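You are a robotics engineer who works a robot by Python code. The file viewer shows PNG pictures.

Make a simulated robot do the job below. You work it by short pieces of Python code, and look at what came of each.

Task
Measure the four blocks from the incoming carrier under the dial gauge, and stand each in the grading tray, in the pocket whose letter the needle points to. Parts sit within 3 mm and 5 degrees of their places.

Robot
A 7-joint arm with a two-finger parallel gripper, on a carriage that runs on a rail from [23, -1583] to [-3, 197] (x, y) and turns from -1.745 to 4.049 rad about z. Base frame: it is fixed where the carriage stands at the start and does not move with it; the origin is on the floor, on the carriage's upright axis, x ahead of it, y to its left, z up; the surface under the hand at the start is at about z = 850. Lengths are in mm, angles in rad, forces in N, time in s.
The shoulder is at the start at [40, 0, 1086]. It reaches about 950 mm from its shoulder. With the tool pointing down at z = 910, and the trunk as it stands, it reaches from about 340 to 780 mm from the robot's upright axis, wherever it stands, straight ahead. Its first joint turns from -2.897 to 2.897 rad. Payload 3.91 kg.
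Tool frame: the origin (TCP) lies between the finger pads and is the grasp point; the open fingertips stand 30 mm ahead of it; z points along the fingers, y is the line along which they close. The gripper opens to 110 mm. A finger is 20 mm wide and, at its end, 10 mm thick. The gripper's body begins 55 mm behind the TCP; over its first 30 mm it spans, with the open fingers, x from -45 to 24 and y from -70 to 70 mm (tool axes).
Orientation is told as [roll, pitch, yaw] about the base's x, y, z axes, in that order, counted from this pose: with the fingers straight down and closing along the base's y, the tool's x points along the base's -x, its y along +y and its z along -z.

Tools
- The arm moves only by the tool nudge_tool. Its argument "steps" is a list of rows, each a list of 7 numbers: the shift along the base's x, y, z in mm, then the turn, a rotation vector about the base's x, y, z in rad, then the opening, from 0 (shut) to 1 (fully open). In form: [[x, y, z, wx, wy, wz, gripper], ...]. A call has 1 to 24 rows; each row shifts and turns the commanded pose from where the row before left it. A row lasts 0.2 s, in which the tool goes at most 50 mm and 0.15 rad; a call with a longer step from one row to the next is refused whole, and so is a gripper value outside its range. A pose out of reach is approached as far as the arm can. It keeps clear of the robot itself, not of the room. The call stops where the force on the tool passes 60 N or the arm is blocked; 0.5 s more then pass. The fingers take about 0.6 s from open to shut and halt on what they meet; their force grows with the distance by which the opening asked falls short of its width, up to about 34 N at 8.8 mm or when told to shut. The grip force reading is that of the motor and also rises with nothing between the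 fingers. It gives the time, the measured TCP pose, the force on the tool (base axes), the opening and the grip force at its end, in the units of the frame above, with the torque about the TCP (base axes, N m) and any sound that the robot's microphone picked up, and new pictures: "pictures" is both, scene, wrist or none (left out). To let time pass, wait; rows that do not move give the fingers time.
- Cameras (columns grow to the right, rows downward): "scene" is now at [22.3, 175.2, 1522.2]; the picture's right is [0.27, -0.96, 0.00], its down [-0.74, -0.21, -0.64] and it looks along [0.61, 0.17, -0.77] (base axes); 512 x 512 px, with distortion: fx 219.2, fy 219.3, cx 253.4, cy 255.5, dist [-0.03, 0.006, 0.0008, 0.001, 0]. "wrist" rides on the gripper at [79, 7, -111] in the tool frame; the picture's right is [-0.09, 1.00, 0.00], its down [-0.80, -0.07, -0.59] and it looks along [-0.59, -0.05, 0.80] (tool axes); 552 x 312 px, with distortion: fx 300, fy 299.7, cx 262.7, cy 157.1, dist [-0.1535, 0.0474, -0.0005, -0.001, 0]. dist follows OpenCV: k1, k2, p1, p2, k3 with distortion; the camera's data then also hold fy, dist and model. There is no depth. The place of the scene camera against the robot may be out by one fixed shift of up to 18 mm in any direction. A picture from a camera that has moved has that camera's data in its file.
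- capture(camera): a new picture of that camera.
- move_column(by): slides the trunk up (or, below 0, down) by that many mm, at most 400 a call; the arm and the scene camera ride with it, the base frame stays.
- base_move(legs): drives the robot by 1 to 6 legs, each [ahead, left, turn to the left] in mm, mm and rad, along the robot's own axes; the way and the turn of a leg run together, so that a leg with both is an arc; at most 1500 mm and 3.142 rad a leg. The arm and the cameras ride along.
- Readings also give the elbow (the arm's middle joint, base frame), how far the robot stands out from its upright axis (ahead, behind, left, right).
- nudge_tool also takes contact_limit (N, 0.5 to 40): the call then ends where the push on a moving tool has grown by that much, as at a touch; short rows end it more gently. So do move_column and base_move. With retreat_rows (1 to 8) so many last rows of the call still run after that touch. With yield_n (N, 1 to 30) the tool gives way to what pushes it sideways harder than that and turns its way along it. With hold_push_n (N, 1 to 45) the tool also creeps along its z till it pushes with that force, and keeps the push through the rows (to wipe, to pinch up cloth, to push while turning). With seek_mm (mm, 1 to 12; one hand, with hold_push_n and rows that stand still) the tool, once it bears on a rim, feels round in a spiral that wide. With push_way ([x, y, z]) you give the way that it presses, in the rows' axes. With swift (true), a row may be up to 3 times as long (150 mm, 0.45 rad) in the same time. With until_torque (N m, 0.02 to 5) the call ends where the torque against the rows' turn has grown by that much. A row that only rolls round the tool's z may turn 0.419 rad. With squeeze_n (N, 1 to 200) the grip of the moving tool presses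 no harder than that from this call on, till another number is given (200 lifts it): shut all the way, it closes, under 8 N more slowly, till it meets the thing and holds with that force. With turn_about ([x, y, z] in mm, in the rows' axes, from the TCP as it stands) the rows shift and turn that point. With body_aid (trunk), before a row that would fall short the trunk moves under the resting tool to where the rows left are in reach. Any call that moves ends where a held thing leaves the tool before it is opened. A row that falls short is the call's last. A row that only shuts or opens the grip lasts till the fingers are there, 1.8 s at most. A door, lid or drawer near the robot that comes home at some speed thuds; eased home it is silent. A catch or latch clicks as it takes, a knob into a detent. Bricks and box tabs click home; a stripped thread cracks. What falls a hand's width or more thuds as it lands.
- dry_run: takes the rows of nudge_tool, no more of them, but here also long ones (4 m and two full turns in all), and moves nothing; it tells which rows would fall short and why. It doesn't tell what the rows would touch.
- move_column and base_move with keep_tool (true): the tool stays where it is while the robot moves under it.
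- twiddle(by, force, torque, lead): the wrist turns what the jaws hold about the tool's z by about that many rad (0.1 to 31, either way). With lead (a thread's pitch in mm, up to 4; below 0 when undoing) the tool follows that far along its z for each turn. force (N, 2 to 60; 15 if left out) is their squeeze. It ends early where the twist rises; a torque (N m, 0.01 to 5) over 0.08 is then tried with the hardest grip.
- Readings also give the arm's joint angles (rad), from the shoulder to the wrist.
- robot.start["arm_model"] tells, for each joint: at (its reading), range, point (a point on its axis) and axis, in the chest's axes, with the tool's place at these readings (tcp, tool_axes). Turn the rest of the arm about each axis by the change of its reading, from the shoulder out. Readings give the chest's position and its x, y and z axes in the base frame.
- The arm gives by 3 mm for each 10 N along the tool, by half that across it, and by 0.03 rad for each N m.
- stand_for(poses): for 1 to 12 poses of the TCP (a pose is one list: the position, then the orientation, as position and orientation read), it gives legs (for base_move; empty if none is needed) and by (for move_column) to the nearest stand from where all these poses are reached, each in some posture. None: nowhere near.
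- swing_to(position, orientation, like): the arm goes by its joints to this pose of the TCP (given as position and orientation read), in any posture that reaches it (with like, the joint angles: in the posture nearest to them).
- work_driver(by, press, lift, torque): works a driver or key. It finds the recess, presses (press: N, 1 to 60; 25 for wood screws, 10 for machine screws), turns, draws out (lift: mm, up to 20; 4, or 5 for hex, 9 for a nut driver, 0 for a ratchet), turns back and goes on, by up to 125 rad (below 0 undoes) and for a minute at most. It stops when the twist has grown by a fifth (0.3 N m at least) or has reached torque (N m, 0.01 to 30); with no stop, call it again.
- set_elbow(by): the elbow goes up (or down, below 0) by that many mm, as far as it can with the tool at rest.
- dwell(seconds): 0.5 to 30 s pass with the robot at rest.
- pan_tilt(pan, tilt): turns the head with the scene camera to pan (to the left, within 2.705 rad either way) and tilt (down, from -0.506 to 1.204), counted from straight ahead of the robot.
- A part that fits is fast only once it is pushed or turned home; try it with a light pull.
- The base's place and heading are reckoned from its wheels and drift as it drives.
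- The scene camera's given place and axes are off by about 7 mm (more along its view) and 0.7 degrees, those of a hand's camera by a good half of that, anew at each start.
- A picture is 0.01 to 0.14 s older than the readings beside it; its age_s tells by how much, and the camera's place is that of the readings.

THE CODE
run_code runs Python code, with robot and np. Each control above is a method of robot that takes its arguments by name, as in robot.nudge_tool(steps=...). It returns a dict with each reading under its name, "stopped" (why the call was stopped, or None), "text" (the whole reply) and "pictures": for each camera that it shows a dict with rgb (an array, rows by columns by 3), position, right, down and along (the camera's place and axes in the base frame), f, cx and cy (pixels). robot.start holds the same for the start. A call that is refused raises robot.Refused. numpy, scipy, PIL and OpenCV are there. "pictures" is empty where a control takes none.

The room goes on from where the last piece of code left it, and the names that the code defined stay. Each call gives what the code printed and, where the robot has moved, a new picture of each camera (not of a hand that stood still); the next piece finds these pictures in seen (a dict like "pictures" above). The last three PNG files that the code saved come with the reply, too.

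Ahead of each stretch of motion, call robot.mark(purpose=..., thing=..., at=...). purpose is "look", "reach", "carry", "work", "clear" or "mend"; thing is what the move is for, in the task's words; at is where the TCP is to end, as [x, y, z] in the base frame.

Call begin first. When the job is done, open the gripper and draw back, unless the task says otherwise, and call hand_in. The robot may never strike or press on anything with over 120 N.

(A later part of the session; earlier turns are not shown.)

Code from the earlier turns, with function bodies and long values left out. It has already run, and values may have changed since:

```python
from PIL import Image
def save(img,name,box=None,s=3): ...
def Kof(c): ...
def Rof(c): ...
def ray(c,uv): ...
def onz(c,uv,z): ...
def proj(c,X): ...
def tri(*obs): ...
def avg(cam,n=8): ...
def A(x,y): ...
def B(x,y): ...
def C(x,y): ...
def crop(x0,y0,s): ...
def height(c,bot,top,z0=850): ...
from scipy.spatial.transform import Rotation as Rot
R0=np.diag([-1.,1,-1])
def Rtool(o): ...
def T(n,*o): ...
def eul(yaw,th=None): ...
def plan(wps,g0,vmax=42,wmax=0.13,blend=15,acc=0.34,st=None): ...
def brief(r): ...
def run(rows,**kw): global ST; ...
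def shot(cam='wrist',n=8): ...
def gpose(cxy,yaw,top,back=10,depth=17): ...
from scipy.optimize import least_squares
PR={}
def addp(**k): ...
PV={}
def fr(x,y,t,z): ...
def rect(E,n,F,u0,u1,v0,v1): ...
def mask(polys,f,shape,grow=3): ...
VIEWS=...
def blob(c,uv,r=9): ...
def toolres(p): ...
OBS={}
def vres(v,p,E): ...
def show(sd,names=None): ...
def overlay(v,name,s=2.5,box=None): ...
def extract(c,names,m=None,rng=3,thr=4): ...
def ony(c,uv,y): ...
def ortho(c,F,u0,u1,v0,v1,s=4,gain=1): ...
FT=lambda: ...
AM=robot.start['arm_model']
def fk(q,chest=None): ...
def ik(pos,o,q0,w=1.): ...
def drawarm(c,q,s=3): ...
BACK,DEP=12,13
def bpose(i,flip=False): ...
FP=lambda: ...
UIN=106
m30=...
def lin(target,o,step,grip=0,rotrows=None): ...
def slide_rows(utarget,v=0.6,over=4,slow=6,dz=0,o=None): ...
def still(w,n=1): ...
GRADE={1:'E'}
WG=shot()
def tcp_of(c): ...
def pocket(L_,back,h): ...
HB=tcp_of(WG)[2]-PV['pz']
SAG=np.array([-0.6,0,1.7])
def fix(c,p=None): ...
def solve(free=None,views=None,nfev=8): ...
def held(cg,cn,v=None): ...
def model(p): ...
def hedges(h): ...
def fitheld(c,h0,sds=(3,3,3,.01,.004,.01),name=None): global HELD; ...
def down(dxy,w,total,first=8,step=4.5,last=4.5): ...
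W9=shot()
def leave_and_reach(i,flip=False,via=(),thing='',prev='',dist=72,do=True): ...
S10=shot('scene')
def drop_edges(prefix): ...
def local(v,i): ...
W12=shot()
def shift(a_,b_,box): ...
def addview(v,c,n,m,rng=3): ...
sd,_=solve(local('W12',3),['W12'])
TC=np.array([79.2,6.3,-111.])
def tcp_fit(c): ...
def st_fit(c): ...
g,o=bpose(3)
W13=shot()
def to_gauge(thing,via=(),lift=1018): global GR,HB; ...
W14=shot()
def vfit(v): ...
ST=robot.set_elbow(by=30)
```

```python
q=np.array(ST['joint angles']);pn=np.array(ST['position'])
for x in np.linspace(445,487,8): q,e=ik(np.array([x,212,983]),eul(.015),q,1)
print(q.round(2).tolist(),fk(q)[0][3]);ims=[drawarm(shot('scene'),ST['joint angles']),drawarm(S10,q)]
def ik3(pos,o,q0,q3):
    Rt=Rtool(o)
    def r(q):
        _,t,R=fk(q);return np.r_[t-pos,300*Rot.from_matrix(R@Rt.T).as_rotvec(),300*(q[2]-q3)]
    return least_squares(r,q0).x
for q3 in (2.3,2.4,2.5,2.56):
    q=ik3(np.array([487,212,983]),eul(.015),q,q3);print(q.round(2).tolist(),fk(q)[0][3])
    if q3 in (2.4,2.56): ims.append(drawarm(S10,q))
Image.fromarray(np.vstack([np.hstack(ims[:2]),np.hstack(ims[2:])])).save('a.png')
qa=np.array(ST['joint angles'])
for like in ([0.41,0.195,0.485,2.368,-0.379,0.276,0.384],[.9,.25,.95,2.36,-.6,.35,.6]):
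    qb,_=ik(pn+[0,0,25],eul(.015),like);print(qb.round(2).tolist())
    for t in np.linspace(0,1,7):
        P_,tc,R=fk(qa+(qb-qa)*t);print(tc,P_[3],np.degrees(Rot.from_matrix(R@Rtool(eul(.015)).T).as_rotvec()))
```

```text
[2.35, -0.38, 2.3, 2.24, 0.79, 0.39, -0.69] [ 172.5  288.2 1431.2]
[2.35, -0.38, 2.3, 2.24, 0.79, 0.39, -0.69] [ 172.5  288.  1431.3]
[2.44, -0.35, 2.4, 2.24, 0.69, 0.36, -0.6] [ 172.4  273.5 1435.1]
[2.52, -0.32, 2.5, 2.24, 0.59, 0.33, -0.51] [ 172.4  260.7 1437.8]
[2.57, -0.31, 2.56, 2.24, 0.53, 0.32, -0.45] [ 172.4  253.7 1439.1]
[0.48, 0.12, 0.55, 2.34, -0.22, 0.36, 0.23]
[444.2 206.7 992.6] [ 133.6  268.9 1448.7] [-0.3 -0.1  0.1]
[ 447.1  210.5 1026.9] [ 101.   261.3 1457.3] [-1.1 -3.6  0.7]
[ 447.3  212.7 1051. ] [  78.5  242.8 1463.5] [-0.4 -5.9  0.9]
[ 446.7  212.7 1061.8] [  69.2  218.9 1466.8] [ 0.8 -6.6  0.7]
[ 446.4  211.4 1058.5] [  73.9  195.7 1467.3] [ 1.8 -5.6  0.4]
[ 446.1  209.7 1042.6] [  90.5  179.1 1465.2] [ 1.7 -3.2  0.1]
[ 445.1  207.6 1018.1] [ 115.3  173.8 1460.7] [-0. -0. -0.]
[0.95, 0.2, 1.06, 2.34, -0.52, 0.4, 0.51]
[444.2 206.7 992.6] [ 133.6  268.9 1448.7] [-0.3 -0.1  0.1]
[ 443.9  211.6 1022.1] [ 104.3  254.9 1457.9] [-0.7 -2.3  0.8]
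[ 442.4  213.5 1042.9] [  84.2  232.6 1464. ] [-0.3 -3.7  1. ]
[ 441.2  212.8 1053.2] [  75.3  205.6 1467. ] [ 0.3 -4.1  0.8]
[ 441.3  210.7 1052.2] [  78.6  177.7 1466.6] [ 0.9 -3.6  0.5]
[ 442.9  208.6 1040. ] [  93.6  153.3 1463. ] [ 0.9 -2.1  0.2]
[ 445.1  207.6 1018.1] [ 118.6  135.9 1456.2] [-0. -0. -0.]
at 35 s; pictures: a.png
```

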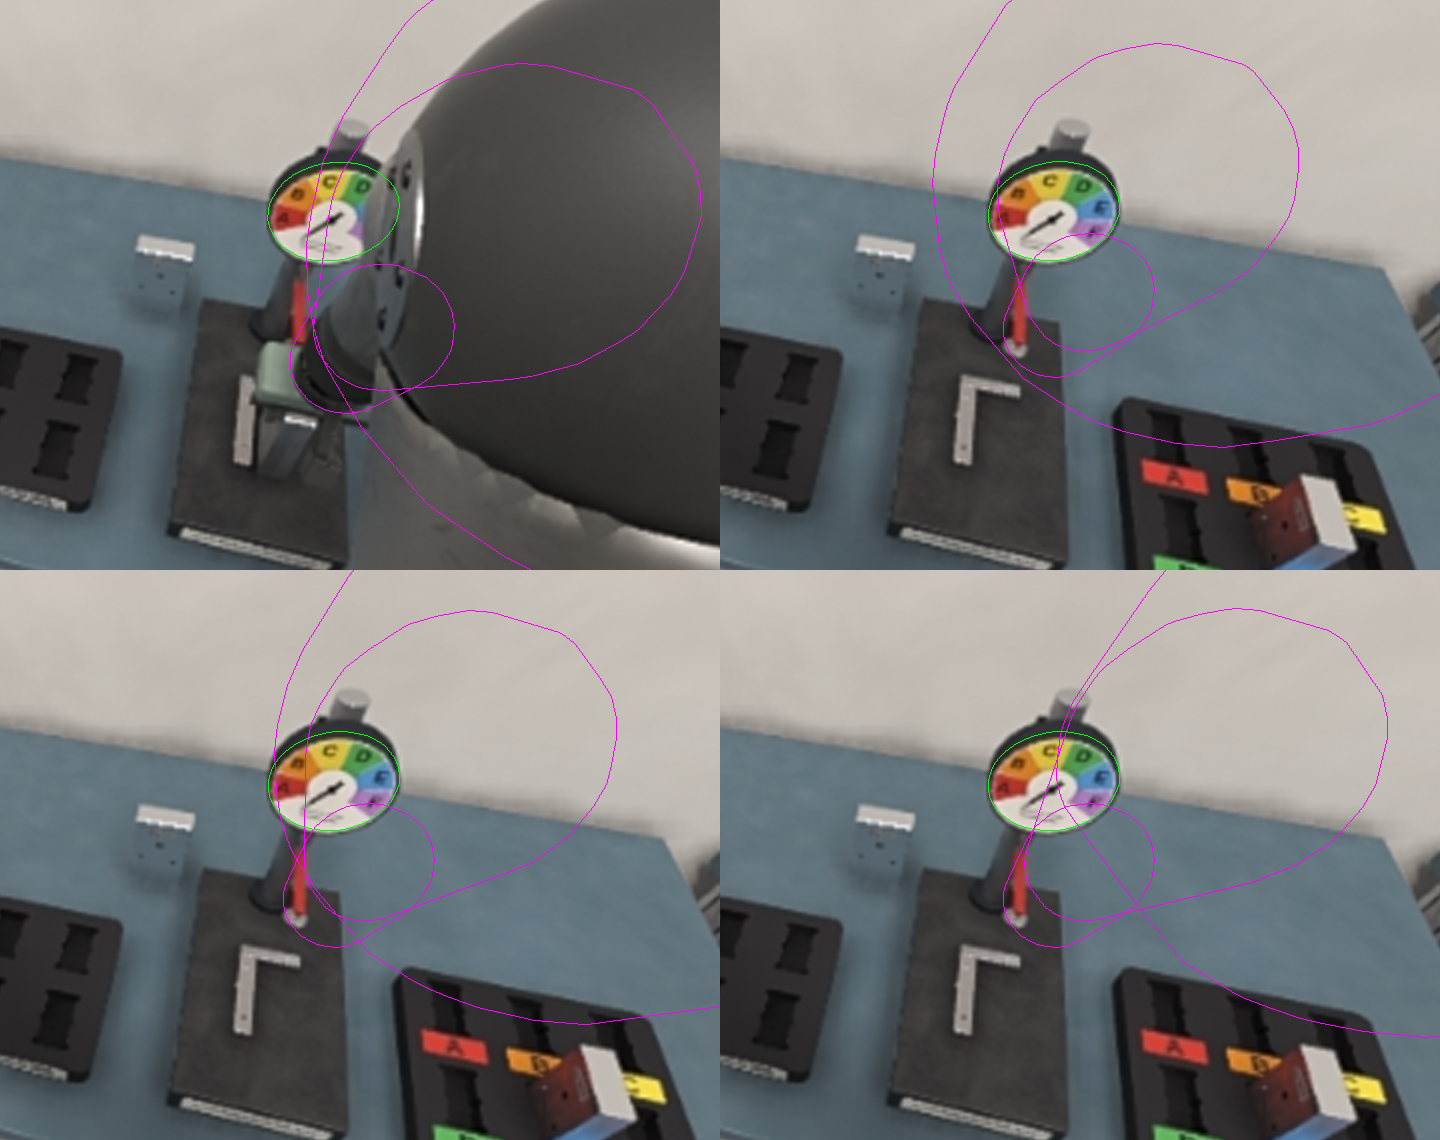

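```python
goal=np.array([425,205,1003.]);qb,_=ik(goal,eul(.015),[.7,.2,.75,2.38,-.5,.3,.5]);print(qb.round(2).tolist())
Rg=Rtool(eul(0));cs=np.array([Rg.T@[11+u,v,w] for u in(-36,36) for v in(-15,15) for w in(-95,11)])
ok=True
for t in np.linspace(0,1,13):
    P_,tc,R=fk(qa+(qb-qa)*t);X=tc+cs@R.T;print(round(t,2),'xmax %.1f ymax %.1f zmin %.1f'%(X[:,0].max(),X[:,1].max(),X[:,2].min()))
    ok&=X[:,0].max()<495
if ok:
    robot.mark(purpose="mend",thing="arm posture, so that the dial gauge can be read",at=goal.tolist())
    ST=robot.swing_to(position=goal.tolist(),orientation=[0,-0.352,0.015],like=qb.tolist());print(ST['text'])
```

```text
[0.76, 0.14, 0.84, 2.41, -0.38, 0.31, 0.39]
0.0 xmax 491.6 ymax 222.6 zmin 897.5
0.08 xmax 493.0 ymax 223.6 zmin 911.4
0.17 xmax 493.6 ymax 224.3 zmin 923.6
0.25 xmax 493.6 ymax 224.5 zmin 933.7
0.33 xmax 493.0 ymax 224.2 zmin 941.4
0.42 xmax 491.9 ymax 223.7 zmin 946.5
0.5 xmax 490.5 ymax 222.8 zmin 948.9
0.58 xmax 488.6 ymax 222.0 zmin 948.3
0.67 xmax 486.3 ymax 221.8 zmin 944.9
0.75 xmax 483.6 ymax 221.7 zmin 938.8
0.83 xmax 480.4 ymax 221.5 zmin 930.4
0.92 xmax 476.6 ymax 221.3 zmin 920.0
1.0 xmax 472.2 ymax 220.7 zmin 908.0
Traceback (most recent call last):
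  File "code31", line 10, in <module>
    ST=robot.swing_to(position=goal.tolist(),orientation=[0,-0.352,0.015],like=qb.tolist());print(ST['text'])
Refused: it found no way there; nothing moved
at 35 s; pictures: scene, wrist
```

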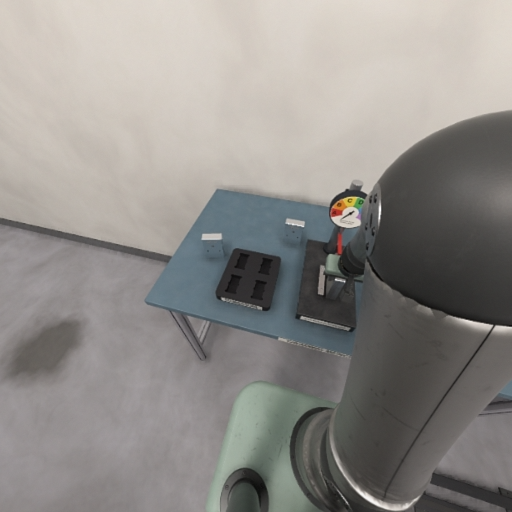

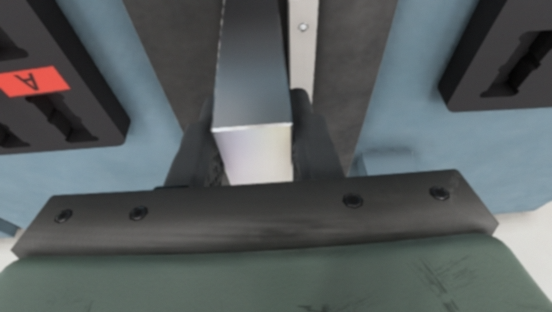

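```python
def jac(q):
    _,t,R=fk(q);J=np.zeros((6,7))
    for i in range(7):
        d=np.zeros(7);d[i]=1e-5;_,t2,R2=fk(q+d);J[:,i]=np.r_[(t2-t)/1000,Rot.from_matrix(R2@R.T).as_rotvec()]/1e-5
    return J,t,R
LO,HI=np.array(AM['range']).T
def sim(q,wps,step=12):
    q=np.array(q,float);_,p,R=fk(q);o=Rot.from_matrix(R@R0).as_euler('xyz');out=[]
    for P_,O in wps:
        P_=np.array(P_,float);O=np.array(O);n=max(2,int(max(np.linalg.norm(P_-p),300*np.linalg.norm(O-o))/step))
        for t in list(np.linspace(0,1,n+1)[1:])+[1]:
            J,tc,R=jac(q);e=np.r_[(p+(P_-p)*t-tc)/1000,Rot.from_matrix(Rtool(o+(O-o)*t)@R.T).as_rotvec()]
            q=np.clip(q+J.T@np.linalg.solve(J@J.T+1e-5*np.eye(6),e),LO,HI)
        p,o=P_,O;out.append((q.round(2).tolist(),fk(q)[0][3].round().tolist(),round(np.linalg.norm(fk(q)[1]-p),1)))
    return out
for x in sim([1.154,0.443,0.482,2.143,0.115,0.342,-0.859],[([405,-88,1040],eul(.02)),([395,200,1042],eul(.15)),([333,622,1009],eul(.51)),([396,648,997],eul(.51)),([423,660,943],eul(.51)),([423,660,1018],eul(.51)),([443,208,1024],eul(.02)),([443,208,993],eul(.02))]): print(x)
print()
for x in sim([-0.127,0.283,0.496,2.449,-1.112,0.456,1.93],[([369,349,1018],eul(-.32)),([443,209,1022],eul(.02)),([443,209,985],eul(.02)),([487,212,983],eul(.02)),([441,209,985],eul(.02)),([427,187,1013],eul(.02)),([413,-90,1020],eul(.02)),([413,-90,990],eul(.02))]): print(x)
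```

```text
([1.25, 0.25, 0.55, 2.1, 0.19, 0.58, -0.9], [97.0, 78.0, 1447.0], np.float64(0.0))
([0.97, -0.11, 0.92, 2.45, 0.37, 0.44, -0.49], [51.0, 226.0, 1467.0], np.float64(0.0))
([1.36, -0.56, 2.2, 1.96, 0.55, 0.56, 0.05], [22.0, 414.0, 1397.0], np.float64(0.0))
([1.57, -0.68, 2.3, 1.77, 0.62, 0.62, -0.04], [66.0, 449.0, 1368.0], np.float64(0.0))
([1.69, -0.79, 2.4, 1.71, 0.7, 0.56, -0.11], [98.0, 477.0, 1334.0], np.float64(0.0))
([1.63, -0.7, 2.29, 1.66, 0.61, 0.71, -0.04], [80.0, 455.0, 1361.0], np.float64(0.0))
([2.0, -0.2, 1.96, 2.34, 0.5, 0.42, -0.44], [107.0, 260.0, 1456.0], np.float64(0.0))
([2.2, -0.26, 2.17, 2.37, 0.69, 0.34, -0.62], [133.0, 269.0, 1449.0], np.float64(0.0))

([0.03, 0.08, 0.64, 2.39, -0.63, 0.57, 1.45], [98.0, 213.0, 1464.0], np.float64(0.0))
([0.46, 0.1, 0.53, 2.34, -0.18, 0.37, 0.19], [110.0, 177.0, 1462.0], np.float64(0.0))
([0.36, 0.19, 0.44, 2.37, -0.37, 0.26, 0.37], [142.0, 169.0, 1454.0], np.float64(0.0))
([0.31, 0.29, 0.4, 2.24, -0.42, 0.31, 0.41], [176.0, 163.0, 1442.0], np.float64(0.0))
([0.37, 0.19, 0.44, 2.38, -0.37, 0.26, 0.37], [141.0, 170.0, 1454.0], np.float64(0.0))
([0.58, 0.09, 0.58, 2.39, -0.12, 0.33, 0.07], [103.0, 174.0, 1463.0], np.float64(0.0))
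([1.17, 0.3, 0.49, 2.1, 0.19, 0.53, -0.9], [110.0, 66.0, 1440.0], np.float64(0.0))
([1.16, 0.36, 0.48, 2.12, 0.17, 0.44, -0.9], [119.0, 48.0, 1431.0], np.float64(0.0))
at 35 s; pictures: none, as the robot has not moved
```

```python
def trip(q,L_,i,flip,via):
    g,o=bpose(i,flip);pk=pocket(L_,11,74);pre=g-66*Rtool(o)[:,2]
    w=[([441,209,985],eul(.02)),([427,187,1013],eul(.02)),(np.r_[pk[:2],1040],eul(.02)),(pk,eul(.02)),(pk+[-10,0,88],eul(.02))]+via+[(pre,o),(g,o),(np.r_[g[:2],1018],o)]+([([450,380,1022],eul(.02+.3*o[2]))] if i==4 else [])+[([443,208,1024],eul(.02)),([443,208,984],eul(.02)),([487,212,983],eul(.02))]
    r=sim(q,w,20);return r[5+len(via)],r[6+len(via)],r[-1]
for q1 in (0.1,0.35):
    qg,_=ik(np.array([487,212,983]),eul(.015),[q1,.28,q1+.08,2.24,-.3,.3,.3]);print('start',qg.round(2).tolist(),fk(qg)[0][3])
    for nm,i,flip,via in [('b2',2,False,[([430,200,1025],eul(.3,0.05))]),('b4 flip',4,True,[([420,200,1025],eul(0,0.05)),([470,380,1025],eul(-.6,0.2))]),('b4',4,False,[([420,200,1025],eul(0,0.05)),([470,380,1025],eul(.6,0.2))])]:
        print(nm);[print('   ',x) for x in trip(qg,'A',i,flip,via)]
```

```text
start [0.15, 0.27, 0.22, 2.24, -0.25, 0.29, 0.27] [ 175.2  180.  1443.2]
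b2
    ([-0.16, 0.94, 0.81, 1.25, -0.36, 1.02, -1.04], [351.0, 272.0, 1291.0], np.float64(0.0))
    ([-0.22, 1.03, 0.77, 1.26, -0.39, 0.92, -1.02], [363.0, 292.0, 1261.0], np.float64(0.0))
    ([0.18, 0.28, 0.26, 2.24, -0.28, 0.29, 0.29], [175.0, 176.0, 1443.0], np.float64(0.0))
b4 flip
    ([-0.4, 1.04, 0.03, 0.77, -0.35, 1.47, 2.02], [357.0, 328.0, 1246.0], np.float64(0.0))
    ([-0.37, 1.07, 0.03, 0.9, -0.36, 1.32, 2.04], [364.0, 319.0, 1238.0], np.float64(0.0))
    ([0.14, 0.27, 0.2, 2.24, -0.23, 0.29, 0.24], [175.0, 181.0, 1443.0], np.float64(0.0))
b4
    ([0.27, 0.99, 0.79, 1.12, -0.32, 1.15, -1.27], [365.0, 129.0, 1273.0], np.float64(0.0))
    ([0.23, 1.07, 0.76, 1.15, -0.35, 1.04, -1.25], [380.0, 138.0, 1247.0], np.float64(0.0))
    ([0.16, 0.27, 0.24, 2.24, -0.26, 0.29, 0.27], [175.0, 178.0, 1443.0], np.float64(0.0))
start [0.27, 0.28, 0.35, 2.24, -0.38, 0.3, 0.38] [ 176.   167.5 1442.3]
b2
    ([-0.11, 0.99, 0.95, 1.25, -0.49, 1.05, -0.96], [363.0, 258.0, 1276.0], np.float64(0.0))
    ([-0.17, 1.08, 0.9, 1.26, -0.54, 0.95, -0.94], [374.0, 279.0, 1246.0], np.float64(0.0))
    ([0.32, 0.29, 0.41, 2.24, -0.43, 0.31, 0.42], [176.0, 162.0, 1442.0], np.float64(0.0))
b4 flip
    ([-0.35, 1.05, 0.17, 0.77, -0.46, 1.49, 2.06], [362.0, 317.0, 1245.0], np.float64(0.0))
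    ([-0.31, 1.07, 0.16, 0.9, -0.48, 1.34, 2.09], [370.0, 306.0, 1237.0], np.float64(0.0))
    ([0.26, 0.28, 0.35, 2.24, -0.37, 0.3, 0.37], [176.0, 168.0, 1442.0], np.float64(0.0))
b4
    ([0.33, 1.04, 0.93, 1.12, -0.47, 1.18, -1.19], [369.0, 112.0, 1259.0], np.float64(0.0))
    ([0.28, 1.12, 0.9, 1.15, -0.5, 1.07, -1.17], [384.0, 121.0, 1232.0], np.float64(0.0))
    ([0.3, 0.29, 0.39, 2.24, -0.41, 0.31, 0.41], [176.0, 164.0, 1442.0], np.float64(0.0))
at 35 s; pictures: none, as the robot has not moved
```

```python
up=np.array([420,205,1062.]);goal=np.array([428,205,1045.])
robot.mark(purpose="mend",thing="arm posture, so that the dial gauge can be read",at=goal.tolist())
run(plan([(up,[0,-.352,.015],0)],0))
qa=np.array(ST['joint angles'])
qb,_=ik(goal,eul(.015),[.72,.03,.74,2.35,-.1,.4,.1]);print(qb.round(2).tolist(),sim(qb,[([443,208,984],eul(.02)),([487,212,983],eul(.02))]))
ok=True
for t in np.linspace(0,1,9):
    P_,tc,R=fk(qa+(qb-qa)*t);X=tc+cs@R.T;print(round(t,2),'xmax %.1f ymax %.1f zmin %.1f'%(X[:,0].max(),X[:,1].max(),X[:,2].min()));ok&=X[:,0].max()<490
if ok:
    ST=robot.swing_to(position=goal.tolist(),orientation=[0,-0.352,0.015],like=qb.tolist());print(ST['text'])
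```

```text
t 35.8 pos [420.0, 204.4, 1061.4] ori [0.003, -0.353, 0.016] F [-0.3, -0.2, -6.4] M [-0.01, 0.05, 0.01] w 29.7 33.8 stop None | q [1.918, 0.12, 2.007, 2.36, -0.269, 0.492, 0.271] elb [60.9, 153.2, 1463.9] {}
[0.71, 0.01, 0.75, 2.35, -0.03, 0.43, 0.05] [([0.51, 0.21, 0.6, 2.37, -0.5, 0.27, 0.49], [143.0, 157.0, 1452.0], np.float64(0.0)), ([0.45, 0.31, 0.55, 2.24, -0.56, 0.33, 0.54], [177.0, 148.0, 1439.0], np.float64(0.0))]
0.0 xmax 466.2 ymax 220.2 zmin 965.2
0.12 xmax 466.4 ymax 221.6 zmin 957.3
0.25 xmax 467.1 ymax 222.4 zmin 950.6
0.38 xmax 467.9 ymax 222.6 zmin 945.8
0.5 xmax 468.9 ymax 222.4 zmin 942.9
0.62 xmax 470.2 ymax 221.9 zmin 941.9
0.75 xmax 471.7 ymax 221.4 zmin 942.8
0.88 xmax 473.4 ymax 221.0 zmin 945.6
1.0 xmax 475.2 ymax 220.7 zmin 950.0
t: 38.7
position: [428.6, 204.9, 1045.3]
orientation: [-0.001, -0.352, 0.018]
force: [1.1, 0.2, -6.1]
ft_torque: [0.03, 0.06, 0.01]
gripper_width: 29.7
gripper_force: 33.4
joint angles: [0.963, 0.01, 1.005, 2.356, -0.045, 0.431, 0.061]
elbow: [79.6, 190.2, 1464.7]
trunk travel left (down, up): [-532.0, 58.0]
robot x, y, heading: [-3.9, 190.9, -0.0]
stands out: [453.0, 209.0, 263.0, 1988.0]
chest position: [-2.5, 192.0, 1087.0]
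chest axes: [[1.0, 0.0001, -0.0003], [-0.0001, 1.0, 0.0], [0.0003, 0.0, 1.0]]
head pan, tilt: [0.274, 0.88]
at 39 s; pictures: scene, wrist
```

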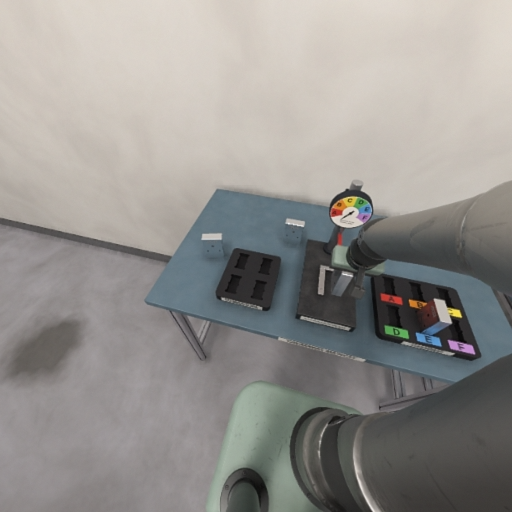

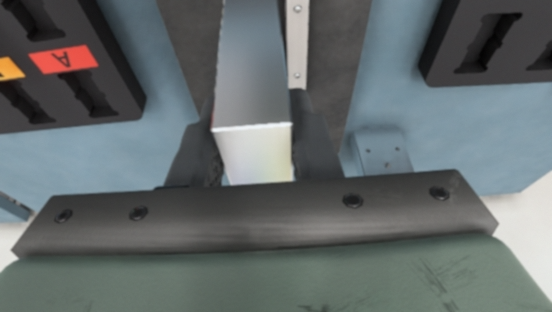

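```python
NV=[100]
GE=['f1','LA','PA','K2',('pl.r',0,.8),('pl.l',0,.9)]
def wview(edges,m=None,rng=5):
    NV[0]+=1;v=f'W{NV[0]}';c=shot();addview(v,c,edges,m30 if m is None else m,rng);vfit(v);return c
def plate_uv(X):
    F=FP();d=np.array(X)-F(0,0);return np.array([d@(F(1,0)-F(0,0)),d@(F(0,1)-F(0,0)),d[2]])
def set_and_slide(thing,back,edges=GE):
    global ST
    og=np.array([0,GR['orientation'][1],PV['pth']])
    c=wview(edges);off=np.array(ST['position'])-tcp_fit(c)
    run(lin(FP()(UIN-back,-2,HB-5)+off,og,1.6,rotrows=3),contact_limit=3.5)
    c=wview(edges);off=np.array(ST['position'])-tcp_fit(c);uv=plate_uv(tcp_fit(c));print('on plate',uv,HB)
    assert ST['stopped'] and abs(uv[2]-HB)<3.5
    us=PV['fx1']-36-back;offu=plate_uv(FP()(0,0)+off)
    robot.mark(purpose="carry",thing=thing+" under the dial gauge, to the stop",at=FP()(us,0,HB).tolist())
    run(slide_rows(us+offu[0],v=offu[1]+.2,over=6.5,slow=4,dz=-.6,o=og),contact_limit=4)
    c=wview(edges);print('at stop',plate_uv(tcp_fit(c)),'expected u',us);return c
_run=run
def run(rows,**kw):
    global ST
    for i in range(0,len(rows),24):
        ST=robot.nudge_tool(steps=rows[i:i+24],**kw); brief(ST)
        extra=[l for l in ST['text'].split('\n') if l.split(':')[0] not in ('t','position','orientation','force','ft_torque','gripper_width','gripper_force','joint angles','elbow',"joints allow a turn about the tool's z of",'trunk travel left (down, up)','robot x, y, heading','stands out','chest position','chest axes','head pan, tilt','mean force') and not l.startswith('stopped')]
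        if extra: print('  !!',extra)
        if ST['stopped']: break
    return ST
robot.mark(purpose="carry",thing="second block to the dial gauge",at=FP()(UIN-11,-2,HB).tolist())
run(plan([(FP()(UIN-12,-3.5,HB+7),[0,-.354,PV['pth']],0)],0))
c=set_and_slide('second block',11)
S=shot('scene');save(S['rgb'],'b.png',(310,175,400,310),7)
```

```text
t 40.0 pos [442.3, 209.5, 989.9] ori [-0.002, -0.35, 0.017] F [0.2, -0.4, -6.3] M [0.0, 0.08, 0.04] w 29.7 34.2 stop None | q [0.663, 0.218, 0.766, 2.372, -0.593, 0.307, 0.588] elb [141.6, 145.1, 1454.1] {}
W101 [-1.5 -0.9 -1.5] 20 [] tcp [441.4 209.1 988.9]
t 41.9 pos [443.7, 211.6, 983.9] ori [0.001, -0.358, 0.01] F [-0.5, 0.0, -6.5] M [-0.04, 0.08, 0.0] w 29.7 34.1 stop stopped in row 7: the force on the tool changed by as much as was asked; the commanded pose now lies on the row's line, as far along as the tool got | q [0.613, 0.232, 0.716, 2.377, -0.644, 0.281, 0.646] elb [145.5, 147.3, 1451.8] {}
W102 [0.8 0.8 0.8] 18 [] tcp [444.1 210.4 982.9]
on plate [95.  -2.1 95.1] 95.20000000000005
t 43.7 pos [465.6, 211.7, 983.0] ori [-0.001, -0.354, 0.012] F [-1.3, -0.9, -4.7] M [-0.06, 0.09, -0.02] w 29.7 33.8 stop stopped in row 6: the force on the tool changed by as much as was asked; the commanded pose now lies on the row's line, as far along as the tool got | q [0.572, 0.279, 0.686, 2.313, -0.665, 0.316, 0.658] elb [162.0, 137.9, 1444.5] {}
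W103 [0.2 0.2 0. ] 15 [] tcp [464.2 211.1 983. ]
at stop [115.2  -1.7  95.1] expected u 138.68634683919385
at 44 s; pictures: scene, wrist, b.png
```

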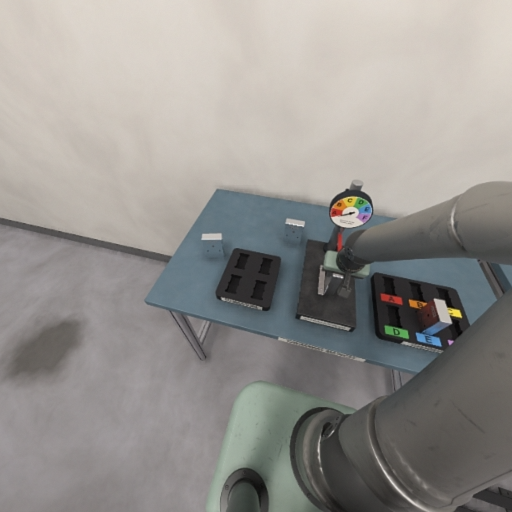

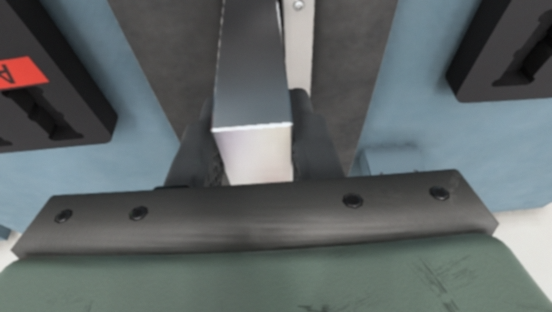

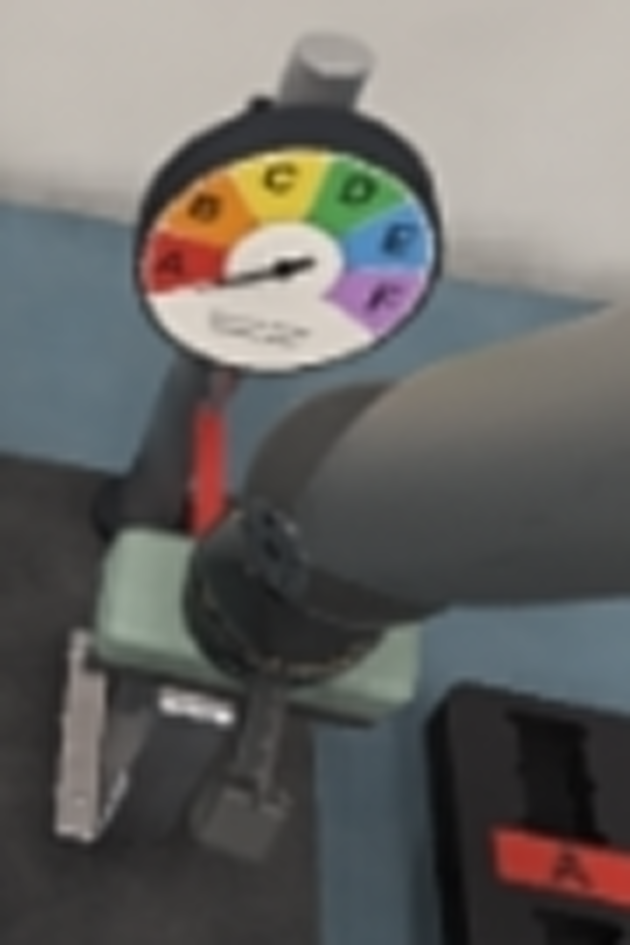

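```python
def finish_slide(c,back,edges=GE):
    og=np.array([0,GR['orientation'][1],PV['pth']]);us=PV['fx1']-36-back
    off=np.array(ST['position'])-tcp_fit(c);e=FP()(us-5,-.2)+off;e[2]=ST['position'][2]-.2
    run(lin(e,og,5,rotrows=3),contact_limit=8)
    assert not ST['stopped']
    u=FP()(1,0)-FP()(0,0)
    run([[float(x) for x in np.r_[u*1.3,0,0,0,0]]]*10,contact_limit=4)
    c=wview(edges);uv=plate_uv(tcp_fit(c));print('at stop',uv,'expected u',us)
    assert ST['stopped'] and abs(uv[0]-us)<3
    return c
def read(thing):
    robot.mark(purpose="work",thing=thing+": let it stand free under the dial gauge and read the needle",at=list(ST['position']))
    S_=shot('scene');run(still(40,8));W=shot();S=shot('scene')
    save(W['rgb'],'a.png',None,2.5);save(np.hstack([S_['rgb'][175:310,310:400],S['rgb'][175:310,310:400]]),'b.png',None,8);return W,S
c=finish_slide(c,11)
Wr2,Sr2=read('second block')
```

```text
t 44.8 pos [482.9, 213.1, 981.9] ori [-0.001, -0.354, 0.012] F [-0.8, -0.4, -3.3] M [-0.11, 0.25, -0.02] w 29.7 33.8 stop None | q [0.543, 0.316, 0.665, 2.26, -0.682, 0.34, 0.667] elb [174.2, 136.6, 1439.8] {}
t 46.4 pos [487.2, 211.3, 983.0] ori [0.001, -0.354, 0.012] F [1.0, -0.1, -6.7] M [0.0, 0.06, -0.02] w 29.7 34.1 stop stopped in row 5: the force on the tool changed by as much as was asked; the commanded pose now lies on the row's line, as far along as the tool got | q [0.543, 0.326, 0.665, 2.246, -0.679, 0.346, 0.66] elb [177.1, 135.9, 1438.1] {}
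W104 [0.2 0.1 0.5] 13 [] tcp [486.4 212.3 982.9]
at stop [137.4  -0.8  95. ] expected u 138.68634683919385
t 48.4 pos [487.3, 212.9, 982.3] ori [0.002, -0.351, 0.018] F [0.1, 0.3, -1.3] M [0.0, 0.01, -0.02] w 39.9 0.1 stop None | q [0.546, 0.328, 0.668, 2.246, -0.677, 0.346, 0.651] elb [178.4, 136.8, 1436.5] {'mean force': [-0.11, -0.17, -0.58]}
at 48 s; pictures: scene, wrist, a.png, b.png
```

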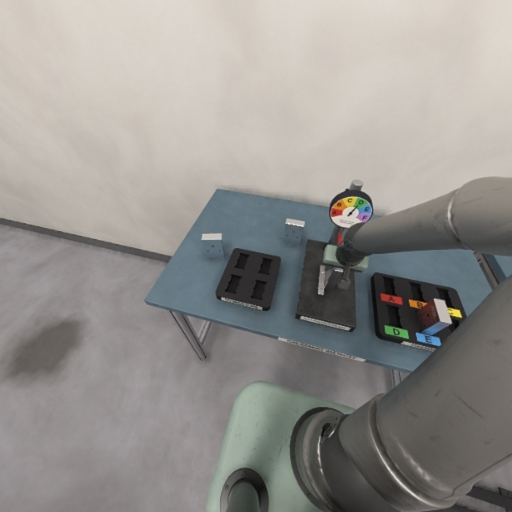

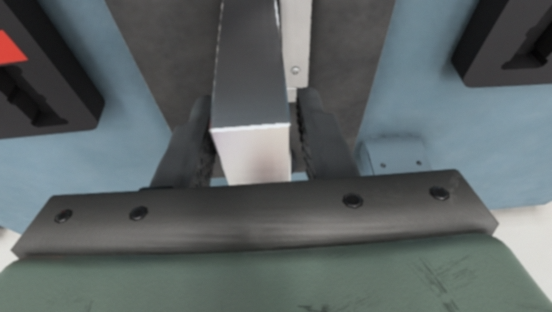

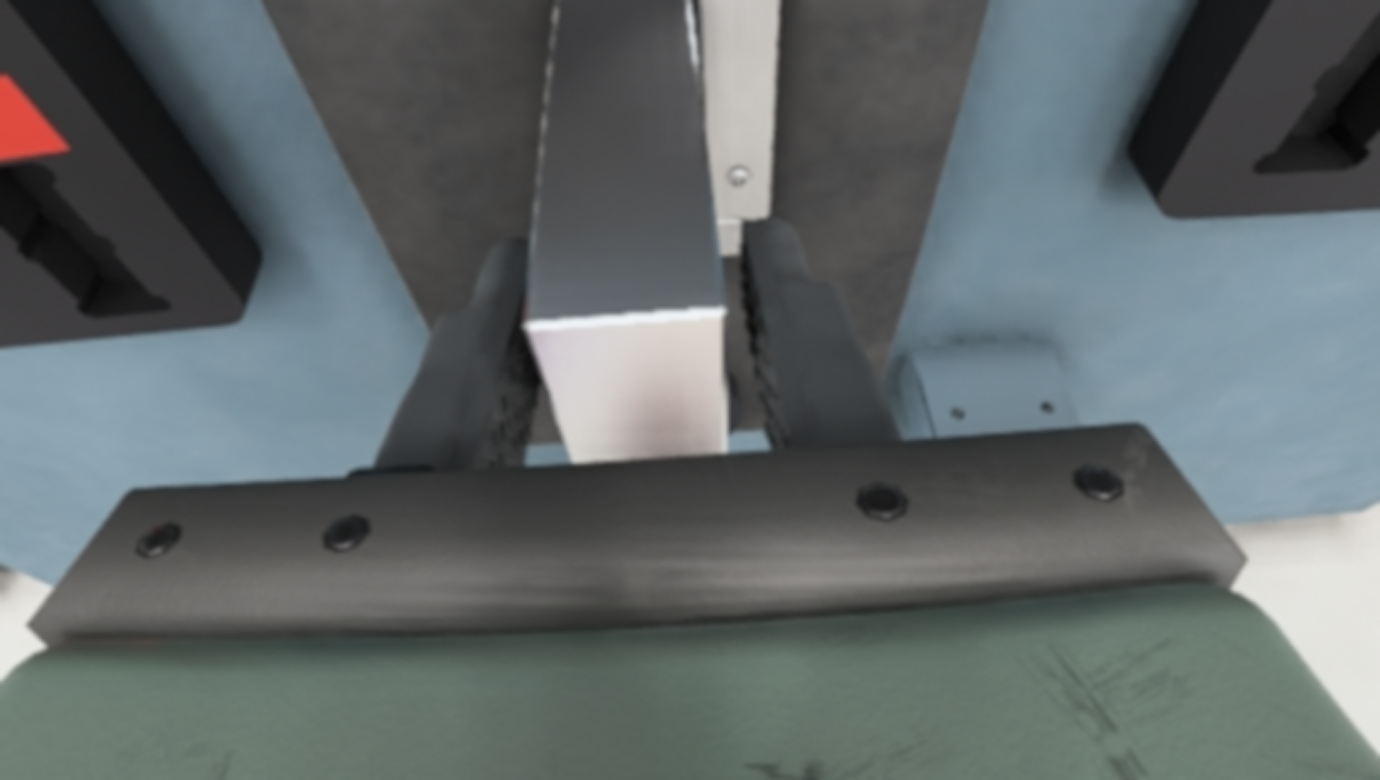

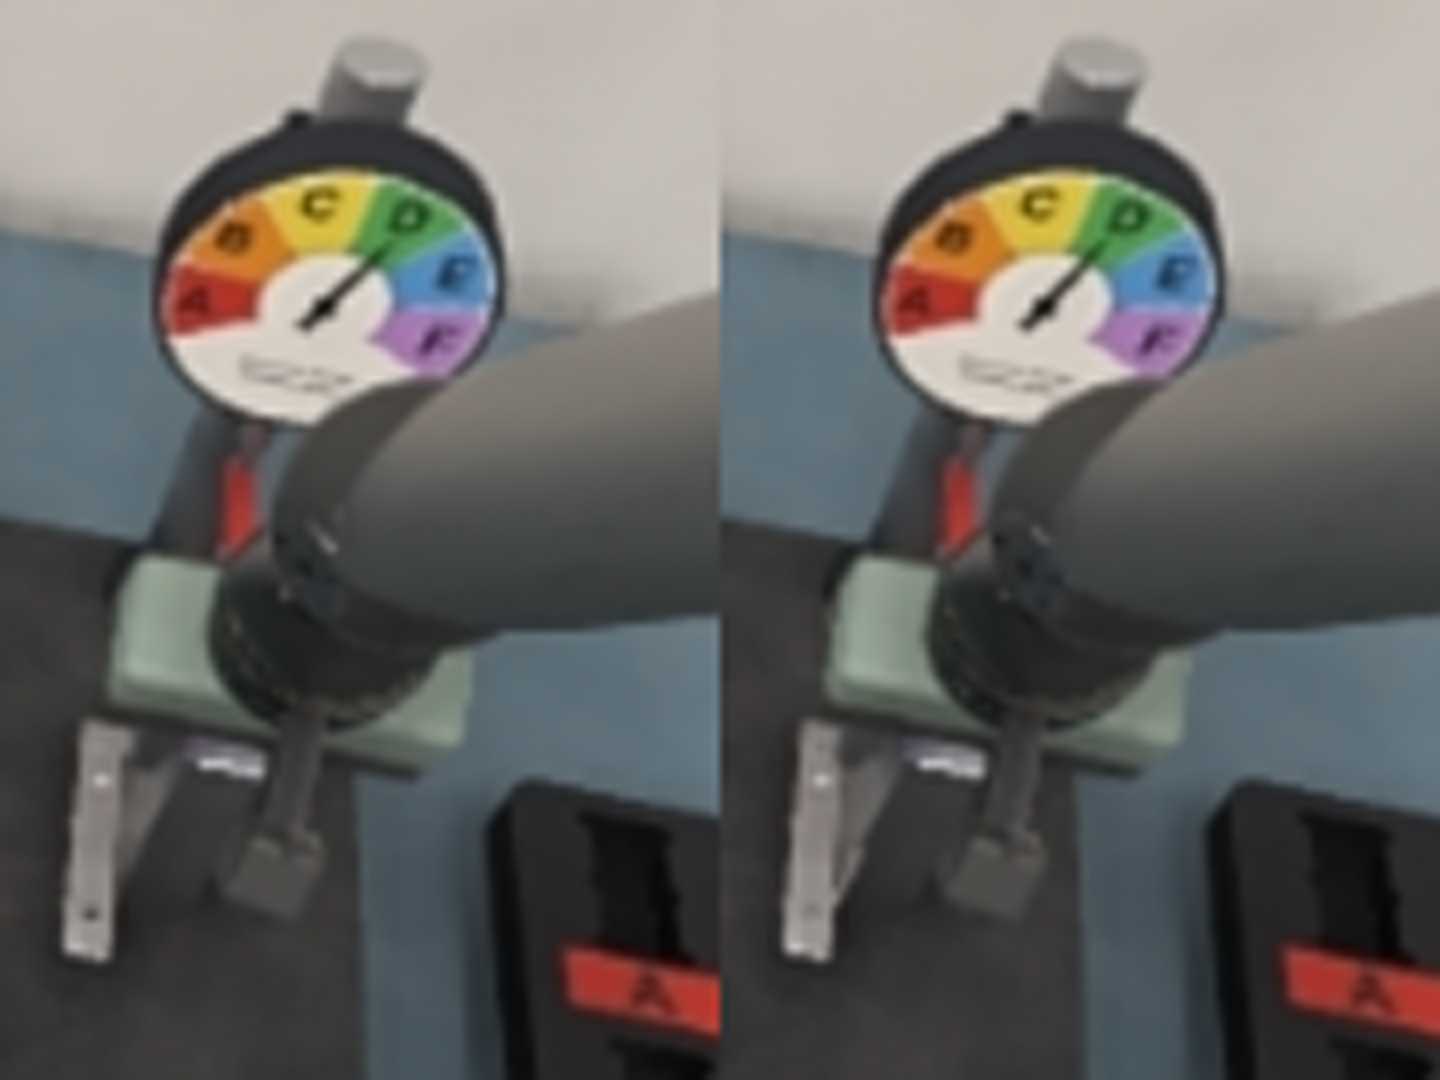

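```python
GRADE[3]='D'
addview('W9',W9,['LA','LC','LF','LE','PA','PD','PF','PC'],m30,4);vfit('W9')
def pcen(L_):
    k='DEFABC'.index(L_);return FT()(PV['pu']+(k//3)*PV['dx'],-(k%3)*PV['dy'])
print('first block in E: offset',held(WG,W9)[0]-pcen('E'))
def pocket(L_,back,h): return pcen(L_)-back*(FT()(1,0)-FT()(0,0))+[0,0,h]
def to_pocket(L_,thing,zc=1020,edges=GE,via=None):
    global WGn,HB,Gn
    robot.mark(purpose="reach",thing=thing,at=list(ST['position']))
    run(still(0));Gn=ST;assert 28<ST['gripper_width']<31.5
    WGn=wview(edges);p0=tcp_fit(WGn);HB=p0[2]-PV['pz'];bk=held(WGn,WGn)[4];print('HB',HB,'back',bk)
    ux=FP()(1,0)-FP()(0,0);uy=FP()(0,1)-FP()(0,0);ot=np.array([0,Gn['orientation'][1],PV['tth']])
    tgt=pocket(L_,bk,HB+12)+[0,0,1.5]
    mid=via if via is not None else []
    rows=plan([(p0-46*ux-3*uy+[0,0,2],ot,0),(p0-60*ux-25*uy+[0,0,30],ot,0)]+[(np.array(m_,float),ot,0) for m_ in mid]+[(np.r_[tgt[:2],zc],ot,0),(tgt,ot,0)],0,blend=8,acc=.25,st=st_fit(WGn))
    t=robot.dry_run(steps=rows[:24])['text'];print(len(rows),t);assert 'every row' in t
    robot.mark(purpose="carry",thing=f"{thing} to pocket {L_} of the grading tray",at=pocket(L_,bk,HB-21.5).tolist())
    run(rows)
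def aim(L_,edges):
    c=wview(edges);X,ny,up,v,bk=held(WGn,c);d=pcen(L_)-X
    w=np.array([-ny[2],-up[0],PV['tth']+ny[0]]);t=tcp_fit(c)
    dxy=d-np.cross(w,X-t);print('to go',d,'turn',1000*w,'shift',dxy);overlay(c['id'],'a.png');return dxy,w
to_pocket('D','second block')
dxy,w=aim('D',['LA','PA',('pl.r',.3,.9),'f1','f2'])
```

```text
W9 [-0.3 -0.2 -1.5] 28 [] tcp [414.5 -87.4 953.1]
first block in E: offset [ -0.5   0.6 -21.6]
t 49.0 pos [487.4, 212.7, 982.3] ori [0.001, -0.353, 0.016] F [0.0, -0.4, 0.4] M [0.01, 0.04, -0.04] w 29.7 33.8 stop None | q [0.545, 0.328, 0.668, 2.246, -0.679, 0.347, 0.653] elb [178.4, 136.8, 1436.5] {'mean force': [0.55, -0.17, 0.27]}
W105 [ 0.6 -0.9  0.3] 13 [] tcp [486.1 212.6 982.8]
HB 94.95779754163777 back 12.581174165657387
11 every row is in reach
t 51.7 pos [411.7, 2.0, 987.4] ori [0.001, -0.352, 0.018] F [-0.2, -0.5, -4.8] M [-0.01, 0.09, -0.03] w 29.8 34.4 stop None | q [1.319, 0.314, 0.845, 2.299, -0.154, 0.332, -0.419] elb [99.8, 63.8, 1440.4] {}
W106 [ 0.5 -1.   0.9] 9 [('pl.r', -0.81)] tcp [412.8   1.2 987.4]
to go [  1.1   0.6 -12.9] turn [-0.8 -3.3 -3.6] shift [  0.8   0.7 -12.9]
at 52 s; pictures: scene, wrist, a.png
```

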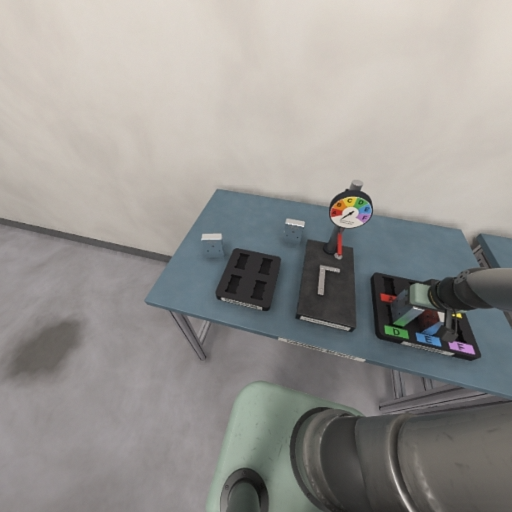

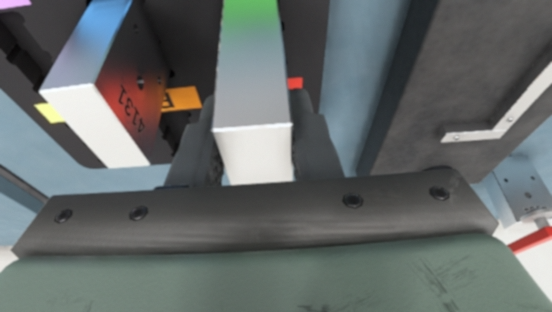

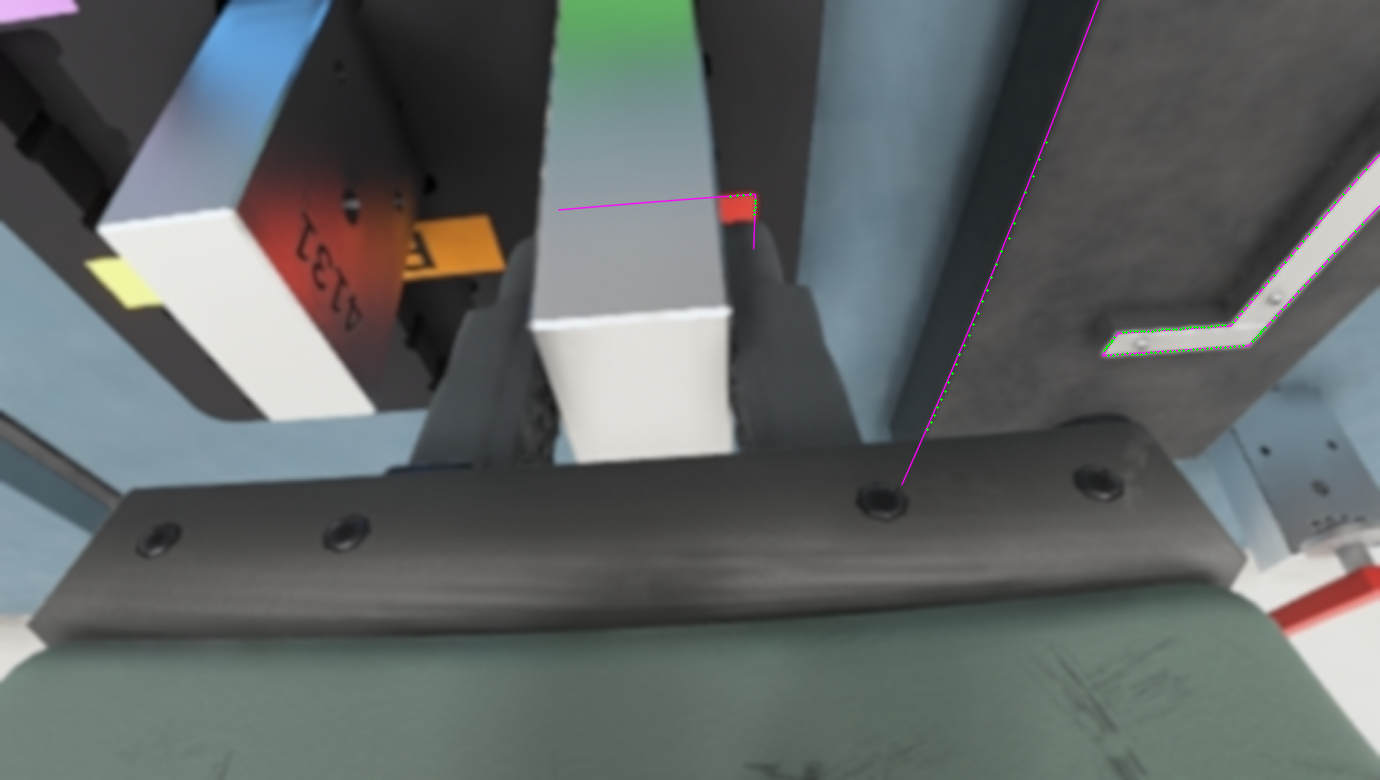

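```python
run(down([0.6,0.9],w*.7,12.9+21.6+1.5,last=3),contact_limit=4.5)
c=shot();save(c['rgb'],'a.png',None,2.5)
S=shot('scene');addview('S20',S,['b2','b4'],None,2);print([(e,round(float(d.mean()),2)) for e,d in vres('S20',PV,model(PV))]);overlay('S20','b.png',6,(180,190,380,330))
```

```text
t 54.3 pos [415.0, 3.6, 952.5] ori [0.006, -0.356, 0.009] F [0.4, -1.0, -5.7] M [-0.02, 0.09, -0.01] w 29.8 34.5 stop stopped in row 11: the force on the tool changed by as much as was asked; the commanded pose now lies on the row's line, as far along as the tool got | q [1.185, 0.38, 0.703, 2.323, -0.229, 0.225, -0.351] elb [121.6, 50.4, 1428.3] {}
[('b2.f', 0.31), ('b2.b', 0.13), ('b2.r', 0.02), ('b2.l', -0.21), ('b4.f', 0.14), ('b4.b', -0.01), ('b4.r', 0.21), ('b4.l', -0.14)]
at 54 s; pictures: scene, wrist, a.png, b.png
```

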